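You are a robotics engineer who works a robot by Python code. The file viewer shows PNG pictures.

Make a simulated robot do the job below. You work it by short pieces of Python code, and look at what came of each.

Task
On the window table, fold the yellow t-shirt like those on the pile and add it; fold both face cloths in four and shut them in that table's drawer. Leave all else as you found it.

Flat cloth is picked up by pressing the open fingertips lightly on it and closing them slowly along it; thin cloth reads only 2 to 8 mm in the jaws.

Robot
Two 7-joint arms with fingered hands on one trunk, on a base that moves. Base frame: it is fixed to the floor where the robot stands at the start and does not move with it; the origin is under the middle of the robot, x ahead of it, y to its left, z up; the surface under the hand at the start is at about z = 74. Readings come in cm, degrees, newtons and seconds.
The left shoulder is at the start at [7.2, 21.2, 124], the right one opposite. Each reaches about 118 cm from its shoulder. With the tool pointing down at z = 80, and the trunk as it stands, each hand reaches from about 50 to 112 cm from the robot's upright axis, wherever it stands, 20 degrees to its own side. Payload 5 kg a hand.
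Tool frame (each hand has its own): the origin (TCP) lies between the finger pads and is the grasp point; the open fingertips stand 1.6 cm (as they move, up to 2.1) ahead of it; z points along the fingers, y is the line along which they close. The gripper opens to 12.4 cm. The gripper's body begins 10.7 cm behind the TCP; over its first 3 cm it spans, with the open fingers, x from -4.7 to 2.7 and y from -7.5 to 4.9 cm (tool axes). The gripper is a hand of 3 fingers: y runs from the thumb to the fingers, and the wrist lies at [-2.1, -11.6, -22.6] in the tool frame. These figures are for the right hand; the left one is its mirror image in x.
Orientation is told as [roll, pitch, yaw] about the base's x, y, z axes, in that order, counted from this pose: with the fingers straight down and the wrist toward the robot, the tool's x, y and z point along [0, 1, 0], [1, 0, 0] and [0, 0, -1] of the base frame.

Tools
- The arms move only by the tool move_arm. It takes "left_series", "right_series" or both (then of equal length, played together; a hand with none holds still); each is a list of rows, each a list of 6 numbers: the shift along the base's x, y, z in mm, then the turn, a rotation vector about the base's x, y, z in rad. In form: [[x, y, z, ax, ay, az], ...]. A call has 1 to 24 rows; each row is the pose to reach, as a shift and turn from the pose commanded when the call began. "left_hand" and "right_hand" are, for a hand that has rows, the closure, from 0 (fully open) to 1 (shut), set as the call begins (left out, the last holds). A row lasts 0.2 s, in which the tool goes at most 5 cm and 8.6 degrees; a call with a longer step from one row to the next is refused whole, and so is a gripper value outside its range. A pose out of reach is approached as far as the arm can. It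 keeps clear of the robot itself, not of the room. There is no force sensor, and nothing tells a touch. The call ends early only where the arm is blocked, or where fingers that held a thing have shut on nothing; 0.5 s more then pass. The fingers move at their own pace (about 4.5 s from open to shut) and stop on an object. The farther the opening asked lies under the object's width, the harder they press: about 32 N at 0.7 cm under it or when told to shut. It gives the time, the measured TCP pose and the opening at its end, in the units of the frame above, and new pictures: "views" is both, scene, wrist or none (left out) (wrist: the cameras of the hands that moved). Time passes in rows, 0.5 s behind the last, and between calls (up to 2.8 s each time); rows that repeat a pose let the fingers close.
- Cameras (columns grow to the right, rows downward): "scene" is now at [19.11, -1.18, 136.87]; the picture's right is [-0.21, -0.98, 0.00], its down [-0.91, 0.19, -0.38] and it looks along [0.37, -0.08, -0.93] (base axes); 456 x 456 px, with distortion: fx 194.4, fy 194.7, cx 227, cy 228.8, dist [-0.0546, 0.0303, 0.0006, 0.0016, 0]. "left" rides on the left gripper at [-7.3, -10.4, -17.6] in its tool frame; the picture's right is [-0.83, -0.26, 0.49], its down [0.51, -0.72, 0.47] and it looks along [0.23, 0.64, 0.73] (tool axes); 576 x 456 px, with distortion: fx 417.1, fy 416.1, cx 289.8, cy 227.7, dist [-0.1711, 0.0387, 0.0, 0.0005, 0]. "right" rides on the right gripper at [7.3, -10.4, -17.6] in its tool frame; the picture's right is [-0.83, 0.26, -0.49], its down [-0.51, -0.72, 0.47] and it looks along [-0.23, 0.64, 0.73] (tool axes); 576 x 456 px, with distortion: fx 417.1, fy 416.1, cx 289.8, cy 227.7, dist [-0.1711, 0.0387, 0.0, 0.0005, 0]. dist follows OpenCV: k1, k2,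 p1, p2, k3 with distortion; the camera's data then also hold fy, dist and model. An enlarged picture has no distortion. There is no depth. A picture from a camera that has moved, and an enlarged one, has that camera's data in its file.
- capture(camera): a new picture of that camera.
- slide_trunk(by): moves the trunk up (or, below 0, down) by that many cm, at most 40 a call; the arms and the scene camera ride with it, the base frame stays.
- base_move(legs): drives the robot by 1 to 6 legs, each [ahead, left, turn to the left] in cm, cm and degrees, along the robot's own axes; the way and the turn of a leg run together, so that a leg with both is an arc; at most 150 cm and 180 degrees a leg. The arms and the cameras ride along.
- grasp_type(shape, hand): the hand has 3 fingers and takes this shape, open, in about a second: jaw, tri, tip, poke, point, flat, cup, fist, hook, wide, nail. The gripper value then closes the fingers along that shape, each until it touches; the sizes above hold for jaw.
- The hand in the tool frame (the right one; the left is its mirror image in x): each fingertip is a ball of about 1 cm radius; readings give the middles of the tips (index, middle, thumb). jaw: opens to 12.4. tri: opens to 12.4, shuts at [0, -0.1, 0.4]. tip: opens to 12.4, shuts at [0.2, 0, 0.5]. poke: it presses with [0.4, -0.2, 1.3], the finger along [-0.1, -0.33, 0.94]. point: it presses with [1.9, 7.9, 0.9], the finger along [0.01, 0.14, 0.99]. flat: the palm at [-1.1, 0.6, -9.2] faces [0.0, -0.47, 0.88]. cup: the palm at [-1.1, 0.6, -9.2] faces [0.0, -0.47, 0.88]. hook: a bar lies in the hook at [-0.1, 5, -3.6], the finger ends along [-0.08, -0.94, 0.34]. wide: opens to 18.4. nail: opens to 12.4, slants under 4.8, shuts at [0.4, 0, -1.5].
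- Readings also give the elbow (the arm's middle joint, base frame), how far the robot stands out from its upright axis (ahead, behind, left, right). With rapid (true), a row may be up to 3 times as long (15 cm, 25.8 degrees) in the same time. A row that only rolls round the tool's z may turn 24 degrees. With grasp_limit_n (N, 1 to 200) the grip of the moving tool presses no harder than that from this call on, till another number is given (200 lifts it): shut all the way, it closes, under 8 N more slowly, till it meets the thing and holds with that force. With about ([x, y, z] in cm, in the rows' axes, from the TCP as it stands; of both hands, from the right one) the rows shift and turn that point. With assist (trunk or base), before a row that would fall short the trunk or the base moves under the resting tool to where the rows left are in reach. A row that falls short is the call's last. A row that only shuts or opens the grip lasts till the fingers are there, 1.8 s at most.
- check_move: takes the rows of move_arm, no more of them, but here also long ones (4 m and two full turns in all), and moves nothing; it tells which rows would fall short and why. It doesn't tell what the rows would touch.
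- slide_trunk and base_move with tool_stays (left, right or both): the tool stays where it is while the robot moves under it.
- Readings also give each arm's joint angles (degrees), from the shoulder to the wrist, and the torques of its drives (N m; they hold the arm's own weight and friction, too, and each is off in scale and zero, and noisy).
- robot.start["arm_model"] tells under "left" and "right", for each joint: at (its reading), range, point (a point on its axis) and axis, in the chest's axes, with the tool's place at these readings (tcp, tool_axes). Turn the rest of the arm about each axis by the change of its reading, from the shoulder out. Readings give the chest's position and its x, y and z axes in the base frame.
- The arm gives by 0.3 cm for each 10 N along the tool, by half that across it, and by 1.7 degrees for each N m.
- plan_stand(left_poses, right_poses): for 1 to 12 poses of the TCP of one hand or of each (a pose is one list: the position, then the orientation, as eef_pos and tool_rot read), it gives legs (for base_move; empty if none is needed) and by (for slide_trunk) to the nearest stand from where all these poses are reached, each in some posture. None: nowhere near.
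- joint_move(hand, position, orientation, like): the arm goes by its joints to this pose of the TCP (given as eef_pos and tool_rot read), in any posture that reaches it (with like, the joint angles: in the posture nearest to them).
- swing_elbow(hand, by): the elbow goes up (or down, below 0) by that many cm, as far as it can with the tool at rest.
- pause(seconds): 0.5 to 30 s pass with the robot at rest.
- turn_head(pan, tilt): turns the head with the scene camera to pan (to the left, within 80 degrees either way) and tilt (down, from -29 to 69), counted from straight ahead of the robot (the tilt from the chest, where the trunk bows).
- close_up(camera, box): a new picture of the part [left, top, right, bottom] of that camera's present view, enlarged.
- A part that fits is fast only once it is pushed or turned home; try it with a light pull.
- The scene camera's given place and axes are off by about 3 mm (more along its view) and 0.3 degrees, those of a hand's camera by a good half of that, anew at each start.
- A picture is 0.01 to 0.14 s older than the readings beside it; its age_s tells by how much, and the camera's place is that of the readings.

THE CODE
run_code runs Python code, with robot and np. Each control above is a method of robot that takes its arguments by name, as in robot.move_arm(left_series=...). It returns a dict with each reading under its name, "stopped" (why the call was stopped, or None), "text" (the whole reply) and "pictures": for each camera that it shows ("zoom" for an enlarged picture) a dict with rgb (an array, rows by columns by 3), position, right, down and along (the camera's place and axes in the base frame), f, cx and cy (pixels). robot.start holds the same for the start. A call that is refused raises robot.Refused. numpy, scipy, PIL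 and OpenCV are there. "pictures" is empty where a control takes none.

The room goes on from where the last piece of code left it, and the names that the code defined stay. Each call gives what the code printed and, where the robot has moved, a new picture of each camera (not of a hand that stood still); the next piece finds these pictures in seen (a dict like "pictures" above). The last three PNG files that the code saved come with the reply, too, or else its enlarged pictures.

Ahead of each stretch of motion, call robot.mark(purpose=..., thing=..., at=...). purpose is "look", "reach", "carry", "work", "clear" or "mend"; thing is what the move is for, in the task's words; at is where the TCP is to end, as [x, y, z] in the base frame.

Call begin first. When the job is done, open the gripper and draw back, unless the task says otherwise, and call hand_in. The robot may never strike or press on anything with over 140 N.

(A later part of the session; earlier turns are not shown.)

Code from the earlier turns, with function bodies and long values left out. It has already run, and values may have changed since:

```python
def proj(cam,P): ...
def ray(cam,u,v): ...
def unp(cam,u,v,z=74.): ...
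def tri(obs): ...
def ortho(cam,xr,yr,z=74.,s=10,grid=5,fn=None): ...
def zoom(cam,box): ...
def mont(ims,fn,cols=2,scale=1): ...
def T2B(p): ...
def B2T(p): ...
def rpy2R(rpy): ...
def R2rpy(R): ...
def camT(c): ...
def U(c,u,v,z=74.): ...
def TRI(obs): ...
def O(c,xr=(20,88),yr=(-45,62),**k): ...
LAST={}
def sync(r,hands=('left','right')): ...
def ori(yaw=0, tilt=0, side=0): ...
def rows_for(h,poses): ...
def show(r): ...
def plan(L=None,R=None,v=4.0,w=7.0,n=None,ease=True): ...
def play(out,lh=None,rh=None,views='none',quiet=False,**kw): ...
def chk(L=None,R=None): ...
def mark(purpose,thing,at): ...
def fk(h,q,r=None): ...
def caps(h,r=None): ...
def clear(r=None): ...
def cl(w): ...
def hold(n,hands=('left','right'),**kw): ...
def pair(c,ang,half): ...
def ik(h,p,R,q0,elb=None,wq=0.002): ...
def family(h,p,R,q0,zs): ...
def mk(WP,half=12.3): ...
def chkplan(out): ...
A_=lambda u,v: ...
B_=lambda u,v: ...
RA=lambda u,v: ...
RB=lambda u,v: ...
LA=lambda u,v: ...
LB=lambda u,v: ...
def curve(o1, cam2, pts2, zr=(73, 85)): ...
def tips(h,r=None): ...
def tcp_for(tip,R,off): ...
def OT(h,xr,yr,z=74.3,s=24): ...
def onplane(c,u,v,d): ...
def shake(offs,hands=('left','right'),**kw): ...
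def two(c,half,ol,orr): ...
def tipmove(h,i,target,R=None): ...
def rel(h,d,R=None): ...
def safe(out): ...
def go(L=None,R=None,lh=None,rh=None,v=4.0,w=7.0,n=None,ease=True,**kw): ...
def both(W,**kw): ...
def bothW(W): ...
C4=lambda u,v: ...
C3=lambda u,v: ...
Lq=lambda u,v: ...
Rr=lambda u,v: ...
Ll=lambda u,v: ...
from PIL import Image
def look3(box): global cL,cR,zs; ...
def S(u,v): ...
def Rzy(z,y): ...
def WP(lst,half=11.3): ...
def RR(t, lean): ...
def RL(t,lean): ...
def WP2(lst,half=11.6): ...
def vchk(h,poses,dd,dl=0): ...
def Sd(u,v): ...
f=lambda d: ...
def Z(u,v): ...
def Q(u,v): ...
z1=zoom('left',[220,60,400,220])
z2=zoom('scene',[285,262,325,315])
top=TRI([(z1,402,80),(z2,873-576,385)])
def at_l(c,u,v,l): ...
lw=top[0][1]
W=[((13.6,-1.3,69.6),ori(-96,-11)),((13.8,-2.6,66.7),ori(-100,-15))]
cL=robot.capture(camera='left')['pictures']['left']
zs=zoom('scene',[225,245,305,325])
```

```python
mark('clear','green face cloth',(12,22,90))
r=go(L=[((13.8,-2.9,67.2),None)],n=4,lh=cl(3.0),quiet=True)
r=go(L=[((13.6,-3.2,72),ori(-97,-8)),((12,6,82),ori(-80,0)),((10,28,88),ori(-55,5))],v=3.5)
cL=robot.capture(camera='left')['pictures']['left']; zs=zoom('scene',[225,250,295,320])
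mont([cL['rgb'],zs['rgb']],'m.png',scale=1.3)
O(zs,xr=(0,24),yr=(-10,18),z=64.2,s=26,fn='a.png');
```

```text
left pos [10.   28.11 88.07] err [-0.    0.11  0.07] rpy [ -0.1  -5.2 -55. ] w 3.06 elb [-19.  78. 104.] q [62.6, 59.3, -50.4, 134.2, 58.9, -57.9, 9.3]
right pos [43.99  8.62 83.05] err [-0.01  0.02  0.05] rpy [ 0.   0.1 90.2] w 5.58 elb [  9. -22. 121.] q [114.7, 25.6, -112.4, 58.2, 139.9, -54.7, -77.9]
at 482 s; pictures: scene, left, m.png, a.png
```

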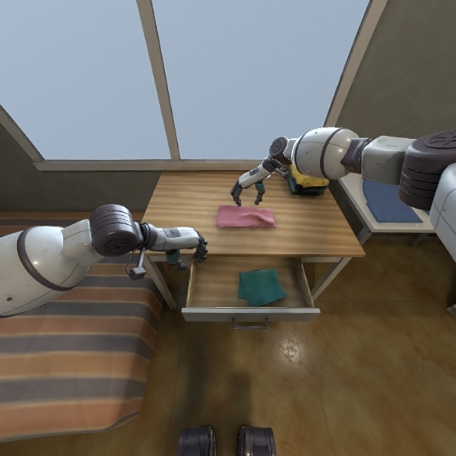

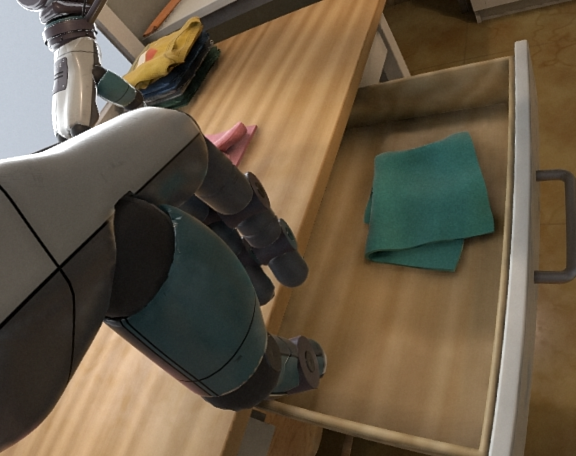

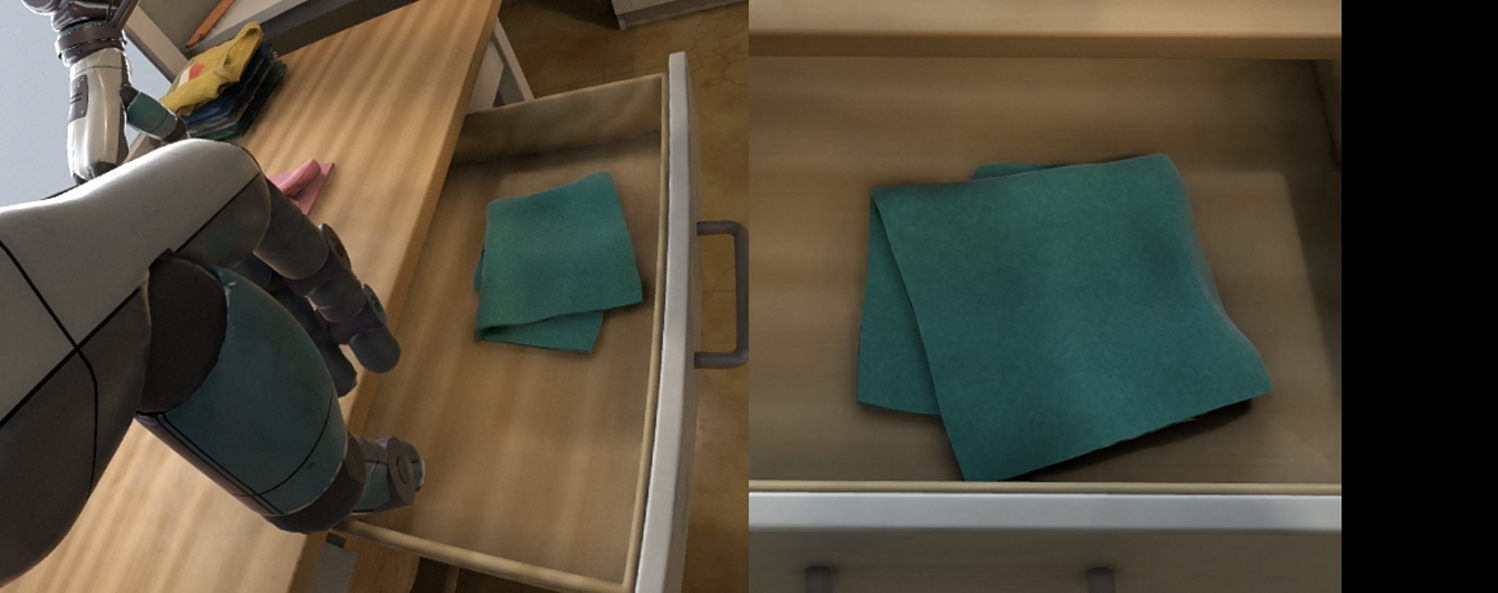

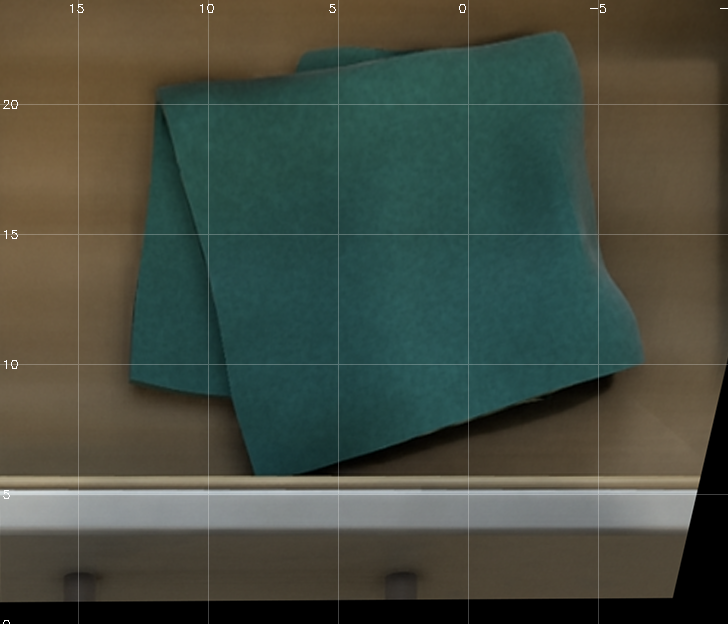

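```python
z1=zoom('left',[350,115,510,285])
mont([z1['rgb'],zs['rgb']],'m.png',scale=1.4)
print(TRI([(cL,455,270),(zs,(858-749)/1.3,402/1.3)]))
print(TRI([(cL,494,232),(zs,(966-749)/1.3,483/1.3)]))
for z in (63,63.5,64): print(U(cL,455,270,z),U(cL,366,260,z+0.5))
```

```text
(array([ 9.01, 13.05, 64.36]), array([0.25, 0.25]))
(array([ 5.34,  8.26, 64.2 ]), array([0.26, 0.26]))
[ 9.15 12.47 63.  ] [20.06 11.62 63.5 ]
[ 9.01 12.73 63.5 ] [19.78 11.89 64.  ]
[ 8.86 12.98 64.  ] [19.5  12.16 64.5 ]
at 482 s; pictures: m.png
```

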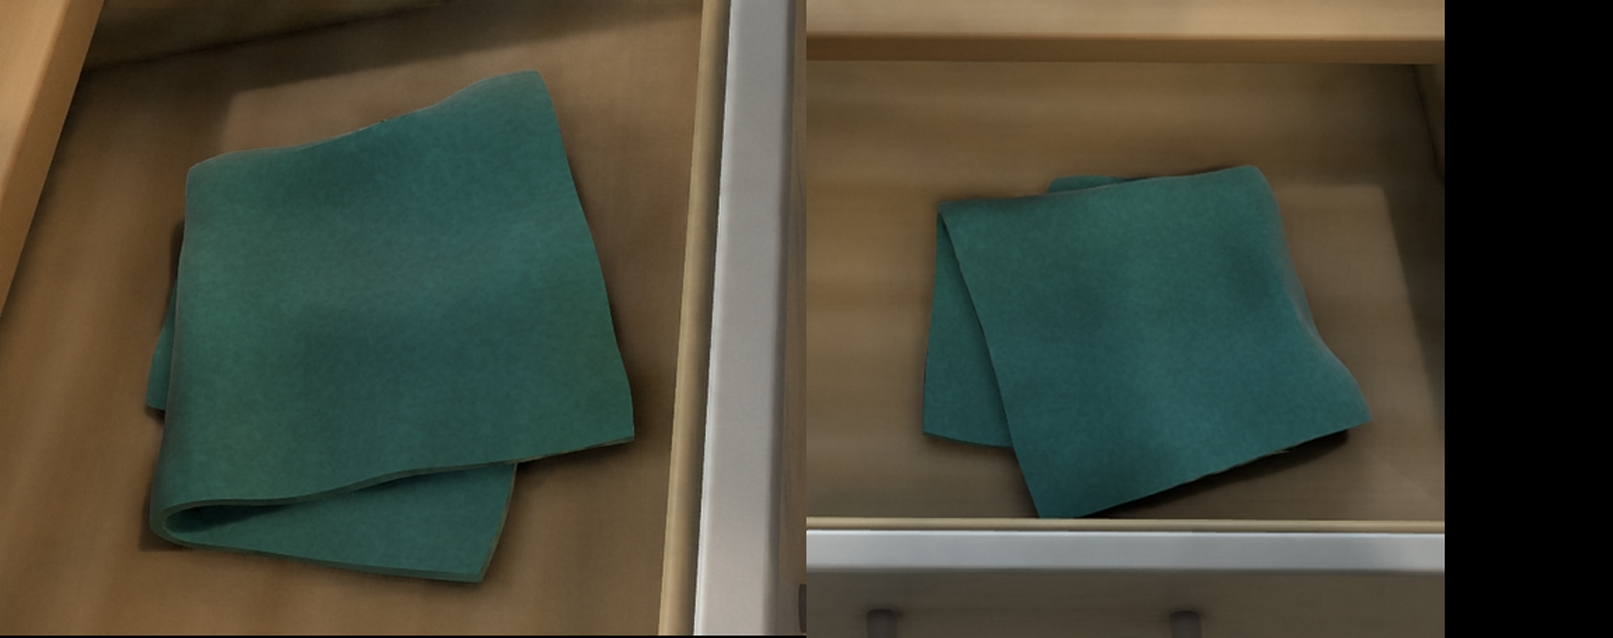

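```python
mark('mend','green face cloth',(12.3,11.75,65.3))
W=[((11.5,17,79),ori(-20,3)),((12.3,11.75,67.0),ori(10,2))]
chkplan(plan(L=W+[((12.3,11.75,64.5),ori(10,2))]))
r=go(L=W,v=3.0,lh=cl(2.8))
print(tips('left'))
cL2=robot.capture(camera='left')['pictures']['left']
a=OT('left',(2,24),(2,20),z=63.9,s=26)
mont([cL2['rgb'],a],'m.png')
```

```text
12 every row is in reach
left pos [12.26 11.82 67.02] err [-0.04  0.07  0.02] rpy [-0.2 -2.  10. ] w 2.86 elb [-19.  51.  81.] q [46.3, 19.2, -60.9, 113.8, -10.8, -93.0, 70.3]
right pos [43.98  8.62 83.05] err [-0.02  0.02  0.05] rpy [-0.   0.1 90.3] w 5.58 elb [  9. -22. 121.] q [114.7, 25.6, -112.4, 58.3, 139.9, -54.7, -77.9]
[[14.63 11.5  66.62]
 [14.34 13.69 66.5 ]
 [ 9.83 11.37 66.54]]
at 485 s; pictures: scene, left, m.png
```

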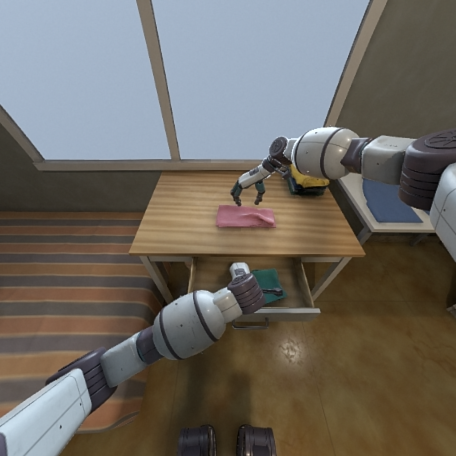

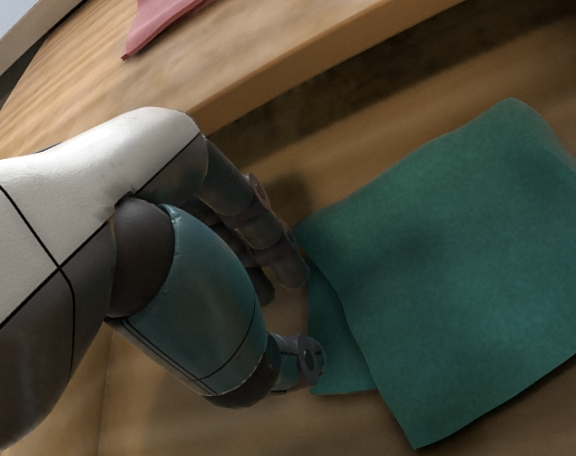

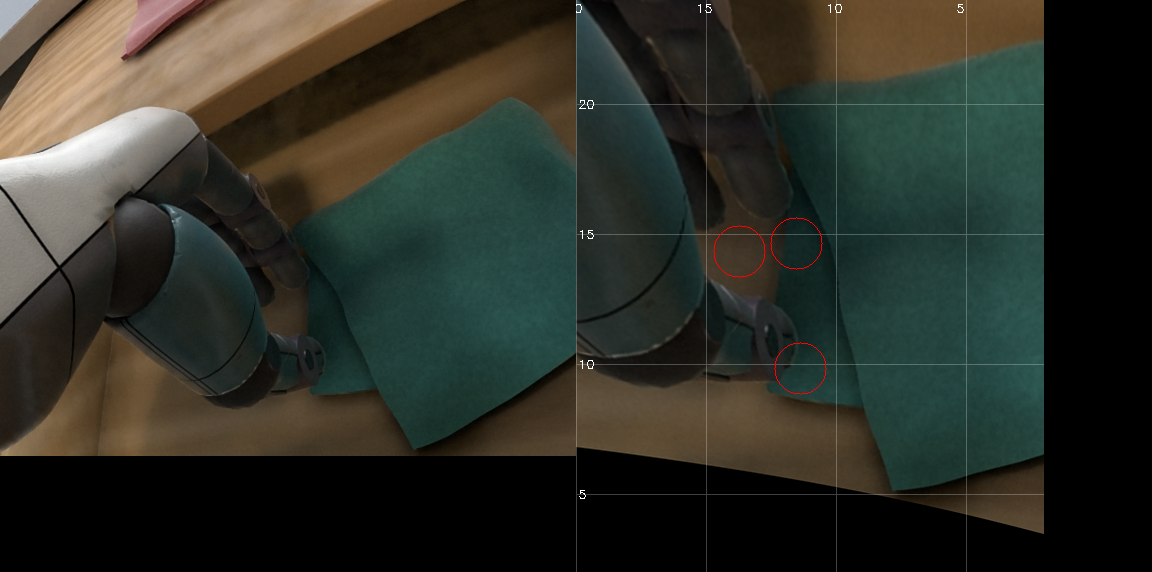

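```python
print(TRI([(cL,455,270),(cL2,312,394)]))
r=go(L=[((12.3,11.5,65.1),ori(10,2))],v=0.8)
print(tips('left'))
```

```text
(array([ 9.03, 12.73, 63.51]), array([0.02, 0.02]))
left pos [12.3  11.58 65.17] err [-0.    0.08  0.07] rpy [-0.2 -2.1  9.8] w 2.86 elb [-20.  51.  81.] q [45.5, 19.0, -61.2, 111.7, -11.7, -90.8, 70.8]
right pos [43.98  8.63 83.07] err [-0.02  0.03  0.07] rpy [-0.1  0.1 90.3] w 5.58 elb [  9. -22. 121.] q [114.8, 25.6, -112.4, 58.3, 139.9, -54.7, -77.9]
[[14.67 11.25 64.78]
 [14.39 13.45 64.65]
 [ 9.87 11.14 64.69]]
at 486 s; pictures: scene, left
```

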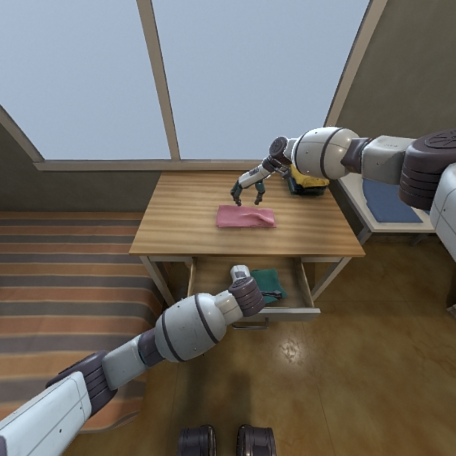

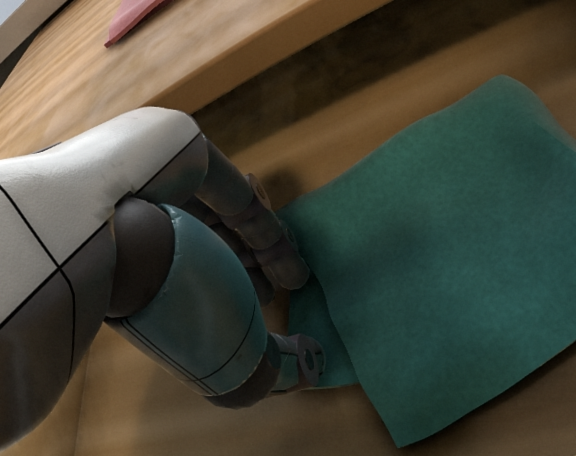

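```python
r=go(L=[((12.3,11.5,64.7),ori(10,2))],n=1)
print(tips('left'))
r=hold(7,hands=('left',),lh=1.0)
print(LAST['left_fingertips'])
z1=zoom('left',[230,230,410,410])
```

```text
left pos [12.29 11.56 64.8 ] err [-0.01  0.06  0.1 ] rpy [-0.2 -2.1  9.8] w 2.86 elb [-20.  51.  81.] q [45.4, 19.0, -61.3, 111.4, -11.8, -90.4, 70.9]
right pos [43.97  8.63 83.07] err [-0.03  0.03  0.07] rpy [-0.1  0.1 90.3] w 5.58 elb [  9. -22. 121.] q [114.8, 25.6, -112.4, 58.3, 139.9, -54.7, -77.9]
[[14.67 11.24 64.41]
 [14.39 13.44 64.28]
 [ 9.81 11.12 64.4 ]]
left pos [12.27 11.57 64.75] err [-0.03  0.07  0.05] rpy [-0.2 -2.1  9.8] w 0.0 elb [-20.  51.  81.] q [45.3, 19.0, -61.3, 111.3, -11.9, -90.3, 71.0]
right pos [43.97  8.63 83.07] err [-0.03  0.03  0.07] rpy [-0.1  0.1 90.3] w 5.58 elb [  9. -22. 121.] q [114.8, 25.6, -112.4, 58.3, 139.9, -54.7, -77.9]
[[-0.94, 0.39, 0.46], [1.36, 0.03, 0.39], [-0.03, -0.44, 0.25]]
at 490 s; pictures: scene, left, 821_zoom.png
```

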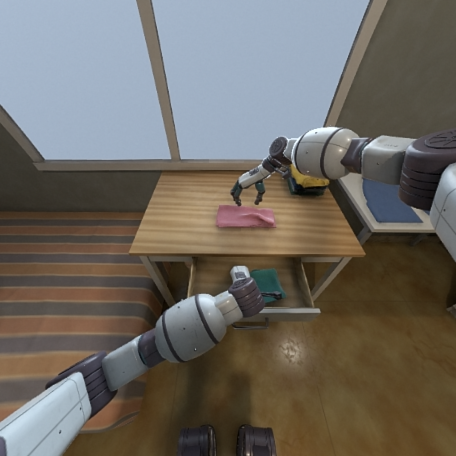

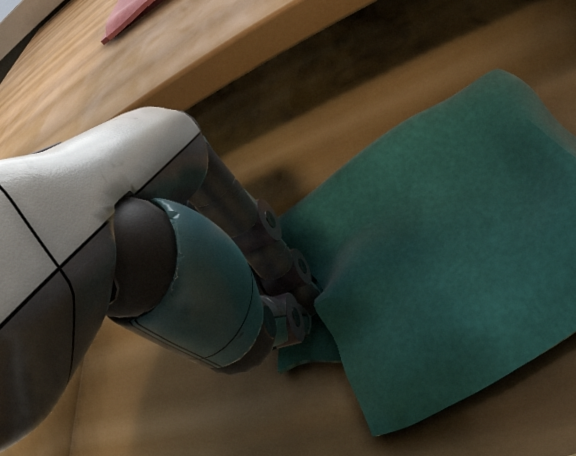

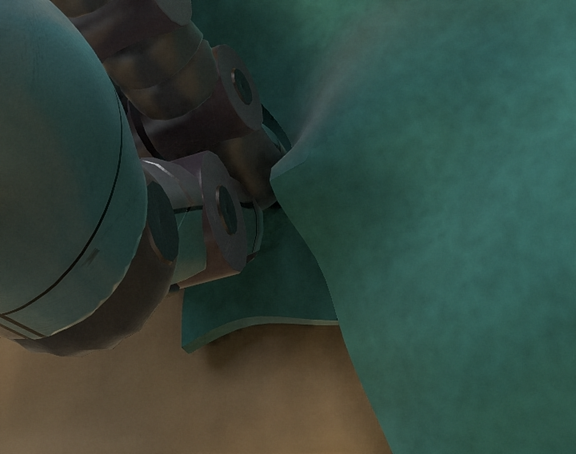

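```python
r=go(L=[((12.3,12.0,67.0),ori(10,2))],v=1.0)
print(LAST['left_fingertips'])
z1=zoom('left',[230,230,410,410])
```

```text
left pos [12.27 12.04 67.07] err [-0.03  0.04  0.07] rpy [-0.2 -2.1  9.8] w 0.0 elb [-19.  51.  81.] q [46.2, 19.5, -60.8, 113.9, -10.7, -92.8, 70.1]
right pos [43.98  8.64 83.06] err [-0.02  0.04  0.06] rpy [-0.   0.1 90.3] w 5.58 elb [  9. -22. 121.] q [114.7, 25.6, -112.4, 58.2, 139.9, -54.7, -77.9]
[[-1.01, 0.54, 0.44], [1.58, 0.1, 0.28], [0.1, -0.13, 0.09]]
at 491 s; pictures: scene, left, 825_zoom.png
```

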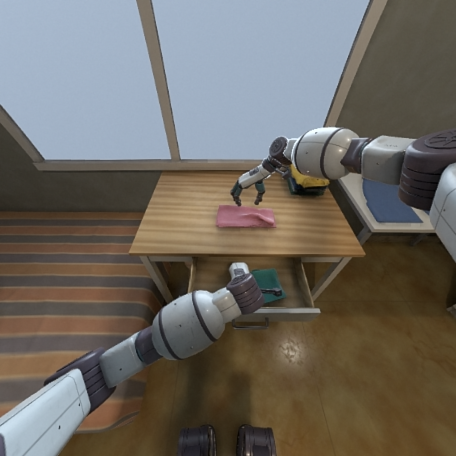

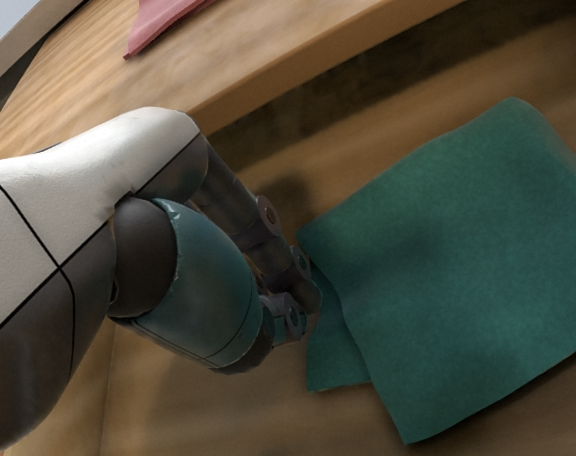

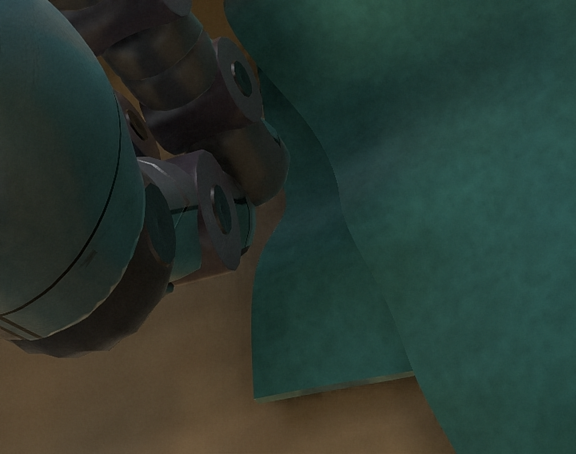

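```python
r=go(L=[((12.7,11.55,66.3),ori(10,2))],n=6,lh=cl(3.3),quiet=True)
a=OT('left',(2,24),(2,20),z=63.6,s=26)
r=go(L=[((12.7,11.55,64.35),ori(10,2))],v=0.9)
print(tips('left'))
cL2=robot.capture(camera='left')['pictures']['left']
mont([a,cL2['rgb']],'m.png')
```

```text
left pos [12.69 11.57 64.71] err [-0.01  0.02  0.36] rpy [-0.3 -2.2  9.8] w 3.34 elb [-20.  51.  81.] q [45.5, 18.9, -61.0, 110.8, -11.7, -89.8, 70.8]
right pos [43.94  8.64 83.11] err [-0.06  0.04  0.11] rpy [-0.1  0.1 90.3] w 5.58 elb [  9. -22. 121.] q [114.7, 25.6, -112.4, 58.2, 139.9, -54.7, -77.9]
[[15.41 11.28 64.33]
 [14.99 13.53 64.29]
 [ 9.96 11.07 64.38]]
at 494 s; pictures: scene, left, m.png
```

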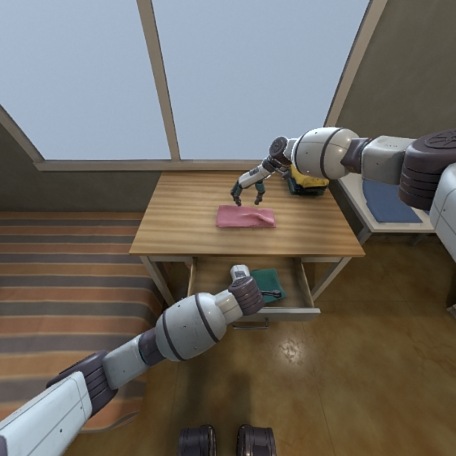

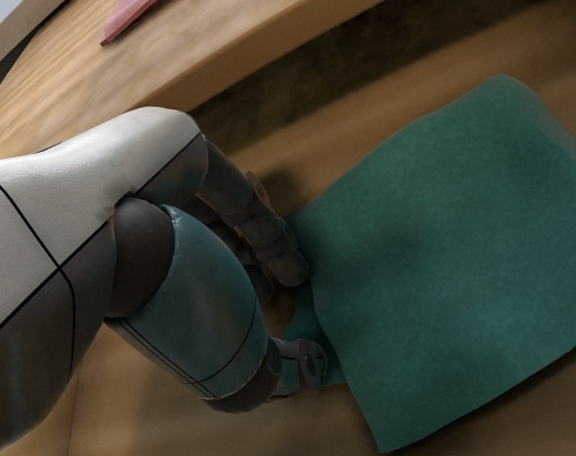

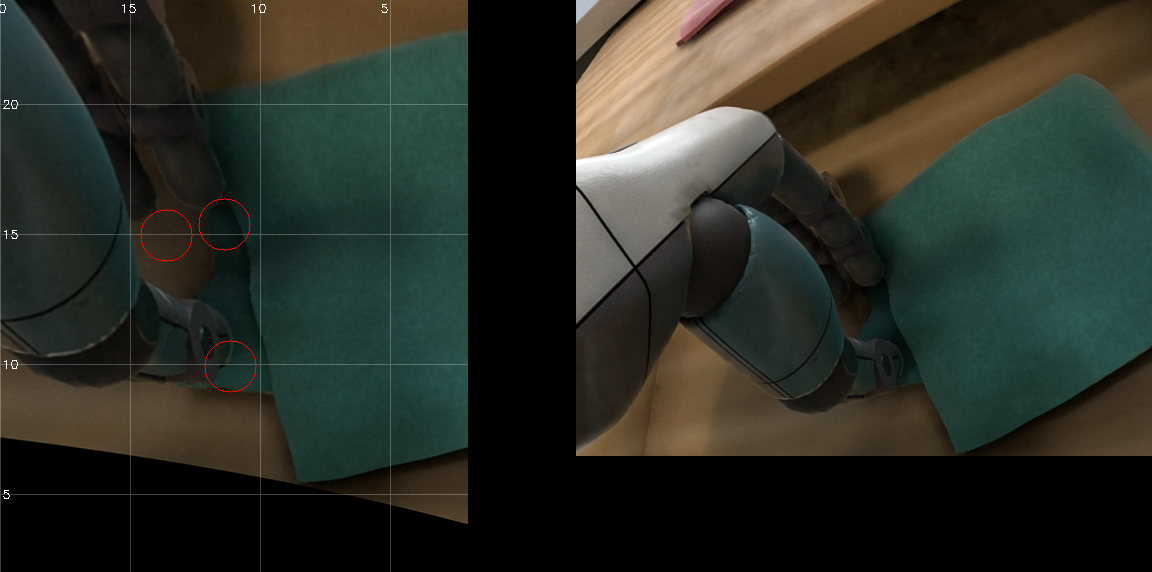

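```python
r=hold(8,hands=('left',),lh=1.0)
print(LAST['left_fingertips'])
z1=zoom('left',[230,230,410,410])
r=go(L=[((12.7,12.5,68.0),ori(5,2))],v=1.2)
print(LAST['left_fingertips'])
cL2=robot.capture(camera='left')['pictures']['left']
mont([z1['rgb'],cL2['rgb']],'m.png')
```

```text
left pos [12.69 11.53 64.57] err [-0.01 -0.02  0.22] rpy [-0.3 -2.1  9.8] w 0.0 elb [-20.  51.  81.] q [45.4, 18.8, -61.0, 110.7, -11.8, -89.7, 70.9]
right pos [43.96  8.64 83.09] err [-0.04  0.04  0.09] rpy [-0.1  0.1 90.3] w 5.58 elb [  9. -22. 121.] q [114.7, 25.6, -112.4, 58.2, 139.9, -54.7, -77.9]
[[-0.83, 0.27, 0.53], [1.61, -0.05, 0.3], [0.26, -0.35, 0.1]]
left pos [12.66 12.57 68.06] err [-0.04  0.07  0.06] rpy [ 0.2 -1.9  5. ] w 0.0 elb [-19.  53.  82.] q [47.4, 21.4, -60.6, 115.5, -7.5, -90.8, 66.3]
right pos [43.98  8.63 83.07] err [-0.02  0.03  0.07] rpy [-0.1  0.1 90.3] w 5.58 elb [  9. -22. 121.] q [114.8, 25.6, -112.4, 58.3, 139.9, -54.7, -77.8]
[[-1.05, 0.42, 0.53], [1.6, 0.18, 0.28], [0.23, -0.17, 0.11]]
at 499 s; pictures: scene, left, m.png
```

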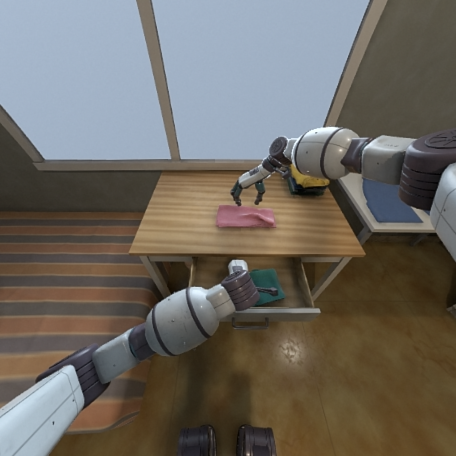

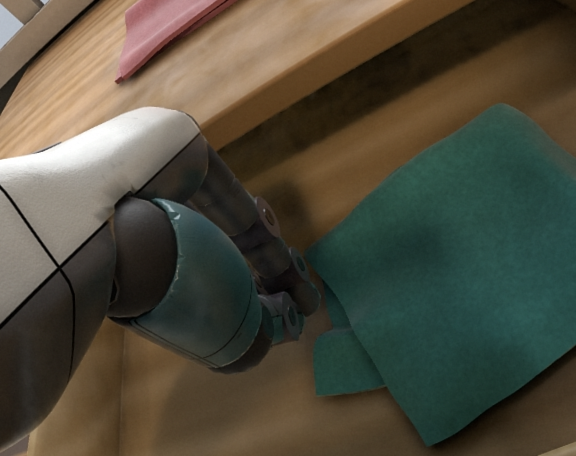

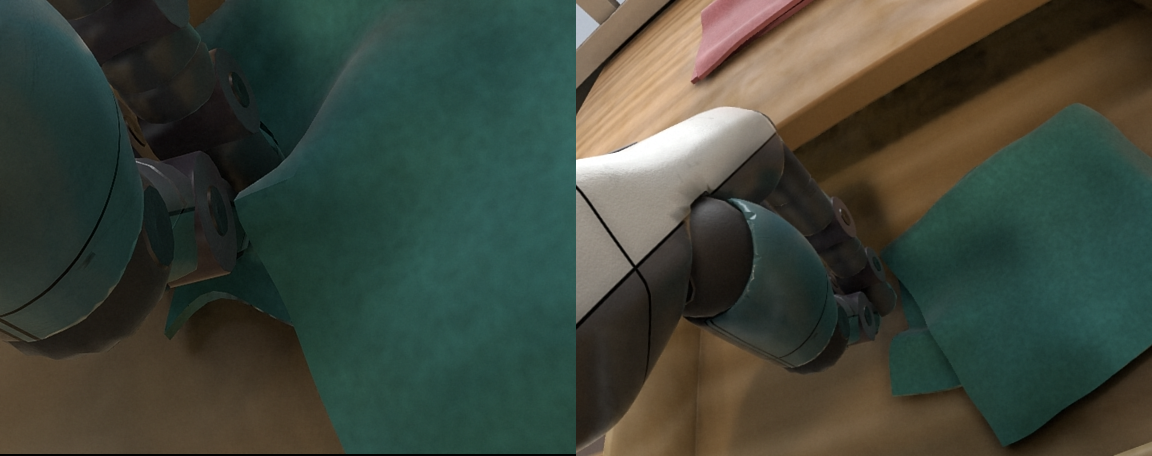

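```python
a=OT('left',(2,26),(-9,18),z=63.9,s=26); Image.fromarray(a).save('a.png')
z1=zoom('left',[280,230,460,456])
Image.fromarray(z1['rgb']).save('b.png')
```

```text
at 499 s; pictures: a.png, b.png
```

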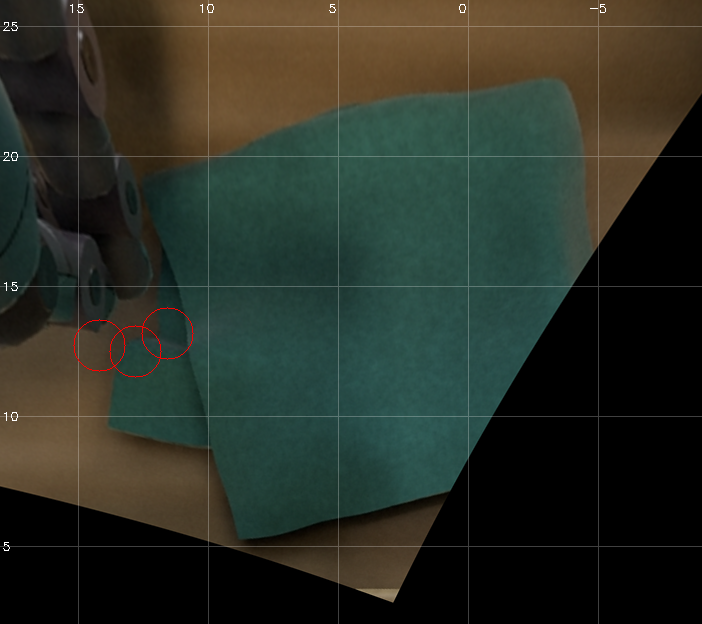

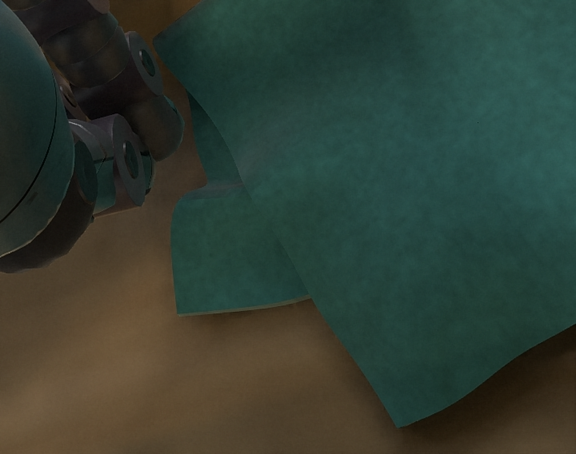

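```python
print(ori(-85,6,4)[:,2], ori(-85,6,-4)[:,2])
sd=4 if ori(-85,6,4)[0,2]>ori(-85,6,-4)[0,2] else -4
RM=ori(-85,6,sd)
mark('mend','green face cloth',(17.8,8.4,65.3))
W=[((13.5,11.5,70),ori(-35,3)),((17.3,8.4,68.3),RM)]
chkplan(plan(L=W+[((17.8,8.4,65),RM)]))
r=go(L=W,v=2.5,w=8,lh=cl(3.3))
print(tips('left'))
cL2=robot.capture(camera='left')['pictures']['left']; zs=zoom('scene',[225,250,295,320])
a=OT('left',(2,26),(-9,18),z=64.8,s=22)
mont([cL2['rgb'],a,zs['rgb']],'m.png',cols=3)
```

```text
[ 0.08 -0.1  -0.99] [-0.06 -0.11 -0.99]
16 every row is in reach
left pos [17.27  8.49 68.3 ] err [-0.03  0.09  0.  ] rpy [  3.9  -6.2 -85. ] w 3.56 elb [-3. 61. 98.] q [78.4, 32.7, -82.9, 99.7, 70.0, -39.9, -26.6]
right pos [43.96  8.63 82.99] err [-0.04  0.03 -0.01] rpy [-0.   0.1 90.3] w 5.58 elb [  9. -22. 121.] q [114.6, 25.5, -112.4, 58.1, 139.9, -54.7, -77.9]
[[16.72  5.76 68.01]
 [19.16  6.07 68.21]
 [17.02 11.24 67.72]]
at 503 s; pictures: scene, left, m.png
```

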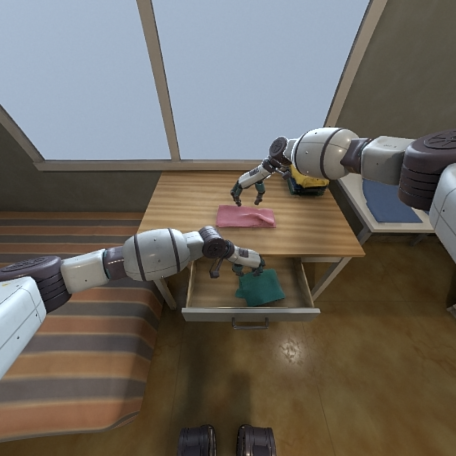

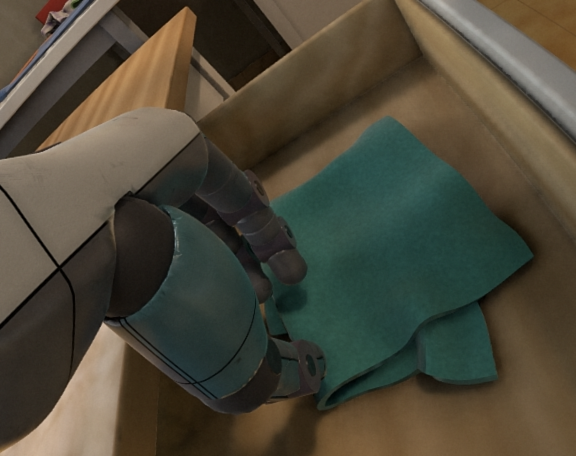

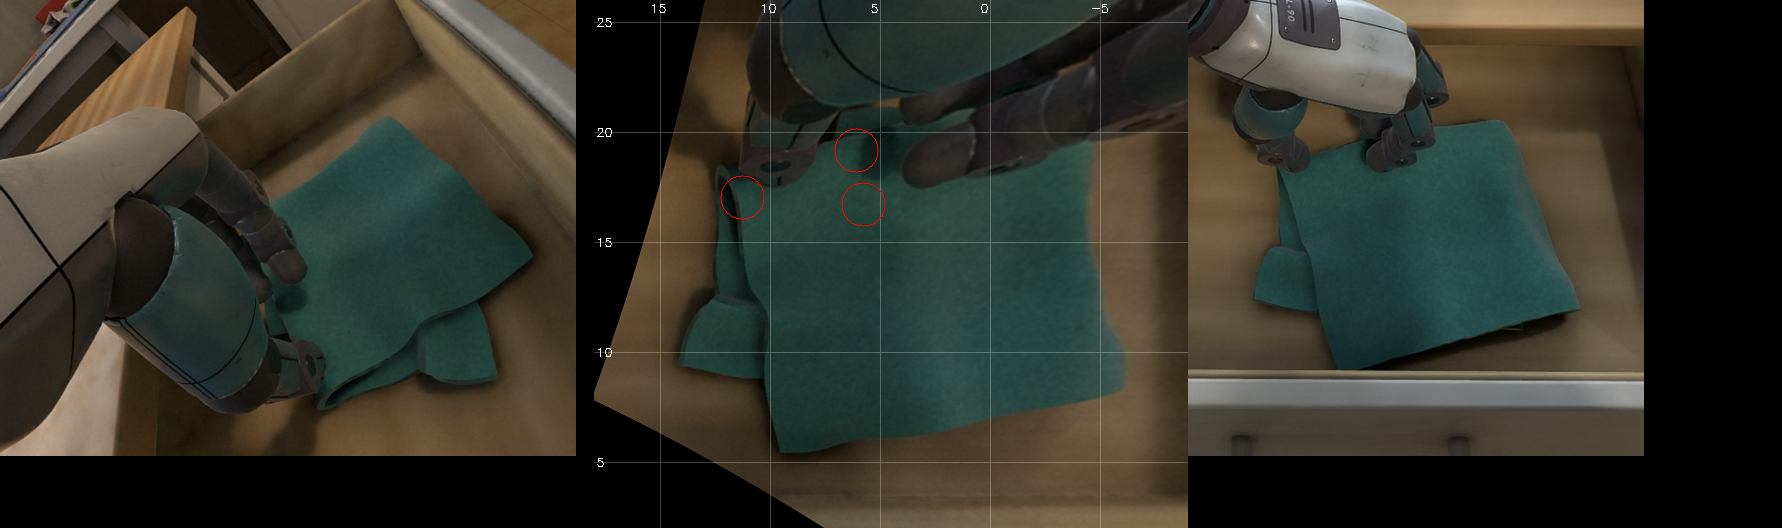

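```python
r=go(L=[((17.45,7.7,66.6),RM),((17.45,7.7,65.2),RM)],v=1.0)
print(tips('left'))
```

```text
left pos [17.39  7.8  65.29] err [-0.06  0.1   0.09] rpy [  3.9  -6.2 -85. ] w 2.58 elb [-3. 60. 97.] q [76.6, 31.0, -83.3, 96.3, 69.8, -38.2, -28.7]
right pos [43.97  8.64 83.07] err [-0.03  0.04  0.07] rpy [-0.1  0.1 90.3] w 5.58 elb [  9. -22. 121.] q [114.6, 25.5, -112.4, 58.2, 139.9, -54.7, -77.9]
[[16.8   5.73 65.08]
 [19.18  5.73 65.26]
 [17.23  9.69 64.85]]
at 504 s; pictures: scene, left
```

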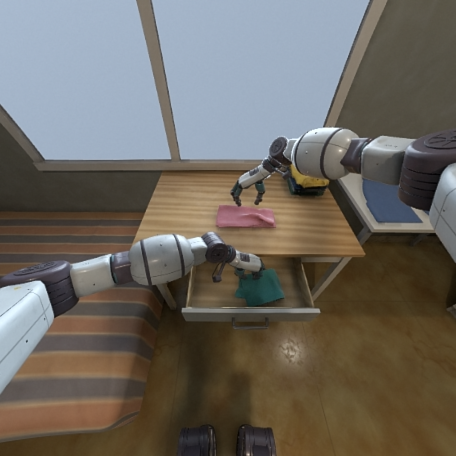

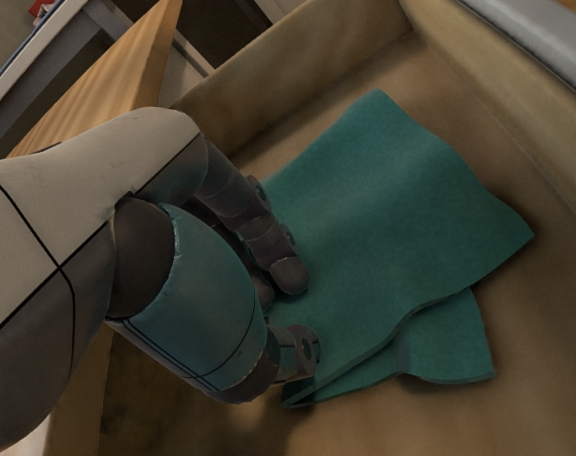

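```python
r=go(L=[((17.45,7.7,64.8),RM)],n=8,lh=1.0)
print(LAST['left_fingertips'])
z1=zoom('left',[200,230,420,430])
r=go(L=[((17.0,7.7,69.3),RM)],v=1.2)
print(LAST['left_fingertips'])
cL2=robot.capture(camera='left')['pictures']['left']; zs=zoom('scene',[225,250,295,320])
mont([z1['rgb'],cL2['rgb'],zs['rgb']],'m.png',cols=3)
```

```text
left pos [17.41  7.75 64.99] err [-0.04  0.05  0.19] rpy [  3.9  -6.3 -85. ] w 0.39 elb [-3. 60. 97.] q [76.5, 30.9, -83.4, 95.9, 70.0, -38.0, -29.1]
right pos [43.95  8.64 83.08] err [-0.05  0.04  0.08] rpy [-0.1  0.1 90.3] w 5.58 elb [  9. -22. 121.] q [114.6, 25.5, -112.4, 58.2, 139.9, -54.7, -77.9]
[[-0.3, 0.96, 0.41], [1.5, 0.43, 0.16], [0.03, -0.2, -0.14]]
!! time_s: 507.8
left_eef_pos: [18.56, 1.63, 69.26]
left_tool_rot: [4.0, -6.2, -104.5]
left_gripper_width: 0.0
left_shape: jaw
left_fingertips: [[-0.9, 0.79, 0.6], [1.55, 0.5, 0.39], [0.12, -0.75, 0.35]]
left_joint angles: [78.9, 32.4, -82.8, 100.9, 68.7, -40.7, -24.4]
left_joint torques: [40.16, 2.44, 18.92, 8.69, 0.84, 1.12, 0.16]
left_elbow: [17.99, 58.4, 98.22]
right_eef_pos: [44.33, -6.62, 83.09]
right_tool_rot: [-0.1, 0.1, 70.7]
right_gripper_width: 5.58
right_shape: jaw
right_fingertips: [[0.79, 3.68, 0.56], [-1.47, 3.79, 0.5], [-0.07, -3.9, 0.34]]
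right_joint angles: [114.8, 25.6, -112.4, 58.3, 139.9, -54.7, -77.8]
right_joint torques: [50.54, 0.08, 14.12, -3.34, 1.02, 0.04, 0.04]
right_elbow: [1.2, -23.3, 120.8]
left joints allow a turn about the tool's z of: [180.0, -170.0]
trunk travel left (down, up): [-43.4, 13.0]
robot x, y, heading: [-34.63, 30.22, -19.2]
stands out: [95.0, 26.0, 52.0, 48.0]
chest position: [-29.72, 28.6, 124.85]
chest axes: [[0.8402, -0.2929, -0.4563], [0.3291, 0.9443, 0.0], [0.4309, -0.1502, 0.8898]]
head pan, tilt: [0.0, 48.0]
stopped in row 6 (left hand): the held thing left the tool; the commanded pose is now the measured one
left pos [16.94  7.76 69.26] err [-0.06  0.06 -0.04] rpy [  4.   -6.2 -84.9] w 0.0 elb [-3. 61. 98.] q [78.9, 32.4, -82.8, 100.9, 68.7, -40.7, -24.4]
right pos [43.98  8.63 83.09] err [-0.02  0.03  0.09] rpy [-0.1  0.1 90.3] w 5.58 elb [  9. -22. 121.] q [114.8, 25.6, -112.4, 58.3, 139.9, -54.7, -77.8]
STOPPED stopped in row 6 (left hand): the held thing left the tool; the commanded pose is now the measured one
Traceback (most recent call last):
  File "code209", line 4, in <module>
    r=go(L=[((17.0,7.7,69.3),RM)],v=1.2)
  File "code70", line 9, in go
    return play(safe(plan(L,R,v,w,n,ease)),lh,rh,**kw)
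  File "code6", line 68, in play
    print('!!',r['text']); show(r); sync(r,list(out)); raise RuntimeError('move fell short')
                                                       ^^^^^^^^^^^^^^^^^^^^^^^^^^^^^^^^^^^^^
RuntimeError: move fell short
at 508 s; pictures: scene, left, 854_zoom.png
```

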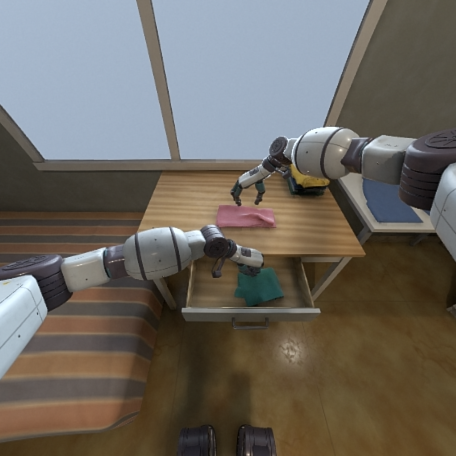

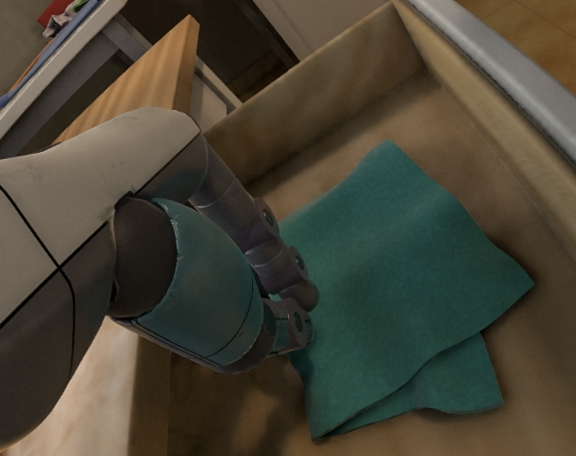

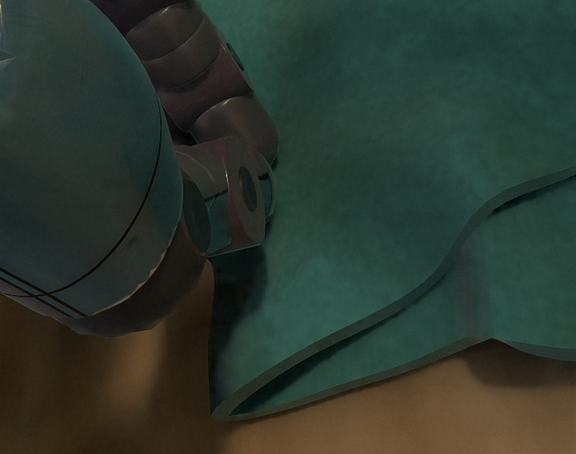

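```python
mark('mend','green face cloth',(14.6,6.9,65.0))
r=go(L=[((14.6,6.9,68.0),ori(-88,7.5))],n=9,lh=cl(5.0),quiet=True)
a=OT('left',(2,26),(-9,18),z=64.6,s=22)
r=go(L=[((14.6,6.9,65.0),ori(-88,7.5))],v=1.0)
print(tips('left'))
cL2=robot.capture(camera='left')['pictures']['left']
mont([a,cL2['rgb']],'m.png')
```

```text
left pos [14.61  6.9  65.29] err [0.01 0.   0.29] rpy [  0.   -7.5 -87.9] w 4.96 elb [-3. 60. 96.] q [76.2, 30.8, -83.4, 96.5, 76.9, -39.6, -33.9]
right pos [43.93  8.65 83.09] err [-0.07  0.05  0.09] rpy [-0.1  0.1 90.3] w 5.58 elb [  9. -22. 121.] q [114.8, 25.6, -112.4, 58.3, 139.9, -54.7, -77.8]
[[13.8   3.35 65.24]
 [16.29  3.43 65.23]
 [14.5  10.43 64.49]]
at 512 s; pictures: scene, left, m.png
```

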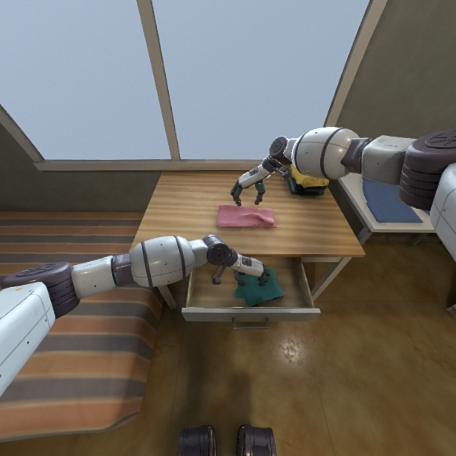

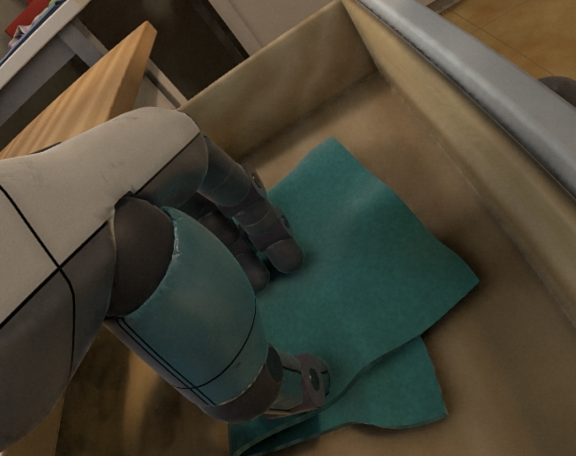

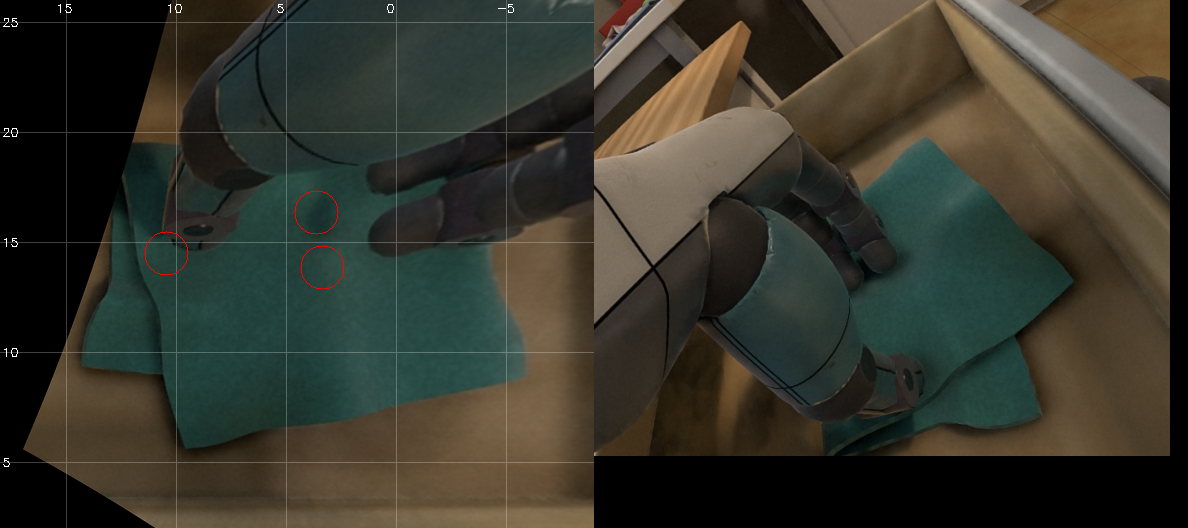

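```python
r=go(L=[((14.6,4.7,64.95),ori(-88,12))],n=8,ease=False,lh=1.0)
print(LAST['left_fingertips'],tips('left'))
cL2=robot.capture(camera='left')['pictures']['left']; zs=zoom('scene',[225,250,295,320])
mont([cL2['rgb'],zs['rgb']],'m.png',scale=1.3)
```

```text
left pos [14.7   4.67 65.4 ] err [ 0.1  -0.03  0.45] rpy [  0.3 -11.7 -88. ] w 0.87 elb [-4. 59. 95.] q [75.0, 29.6, -82.8, 95.2, 80.0, -36.1, -37.8]
right pos [43.93  8.63 83.08] err [-0.07  0.03  0.08] rpy [-0.1  0.1 90.2] w 5.58 elb [  9. -22. 121.] q [114.7, 25.6, -112.4, 58.2, 139.9, -54.7, -77.9]
[[-0.81, 0.86, 0.5], [1.56, 0.93, 0.5], [0.16, -2.65, 0.5]] [[13.93  3.7  65.08]
 [16.3   3.72 65.11]
 [14.78  7.17 64.37]]
at 514 s; pictures: scene, left, m.png
```

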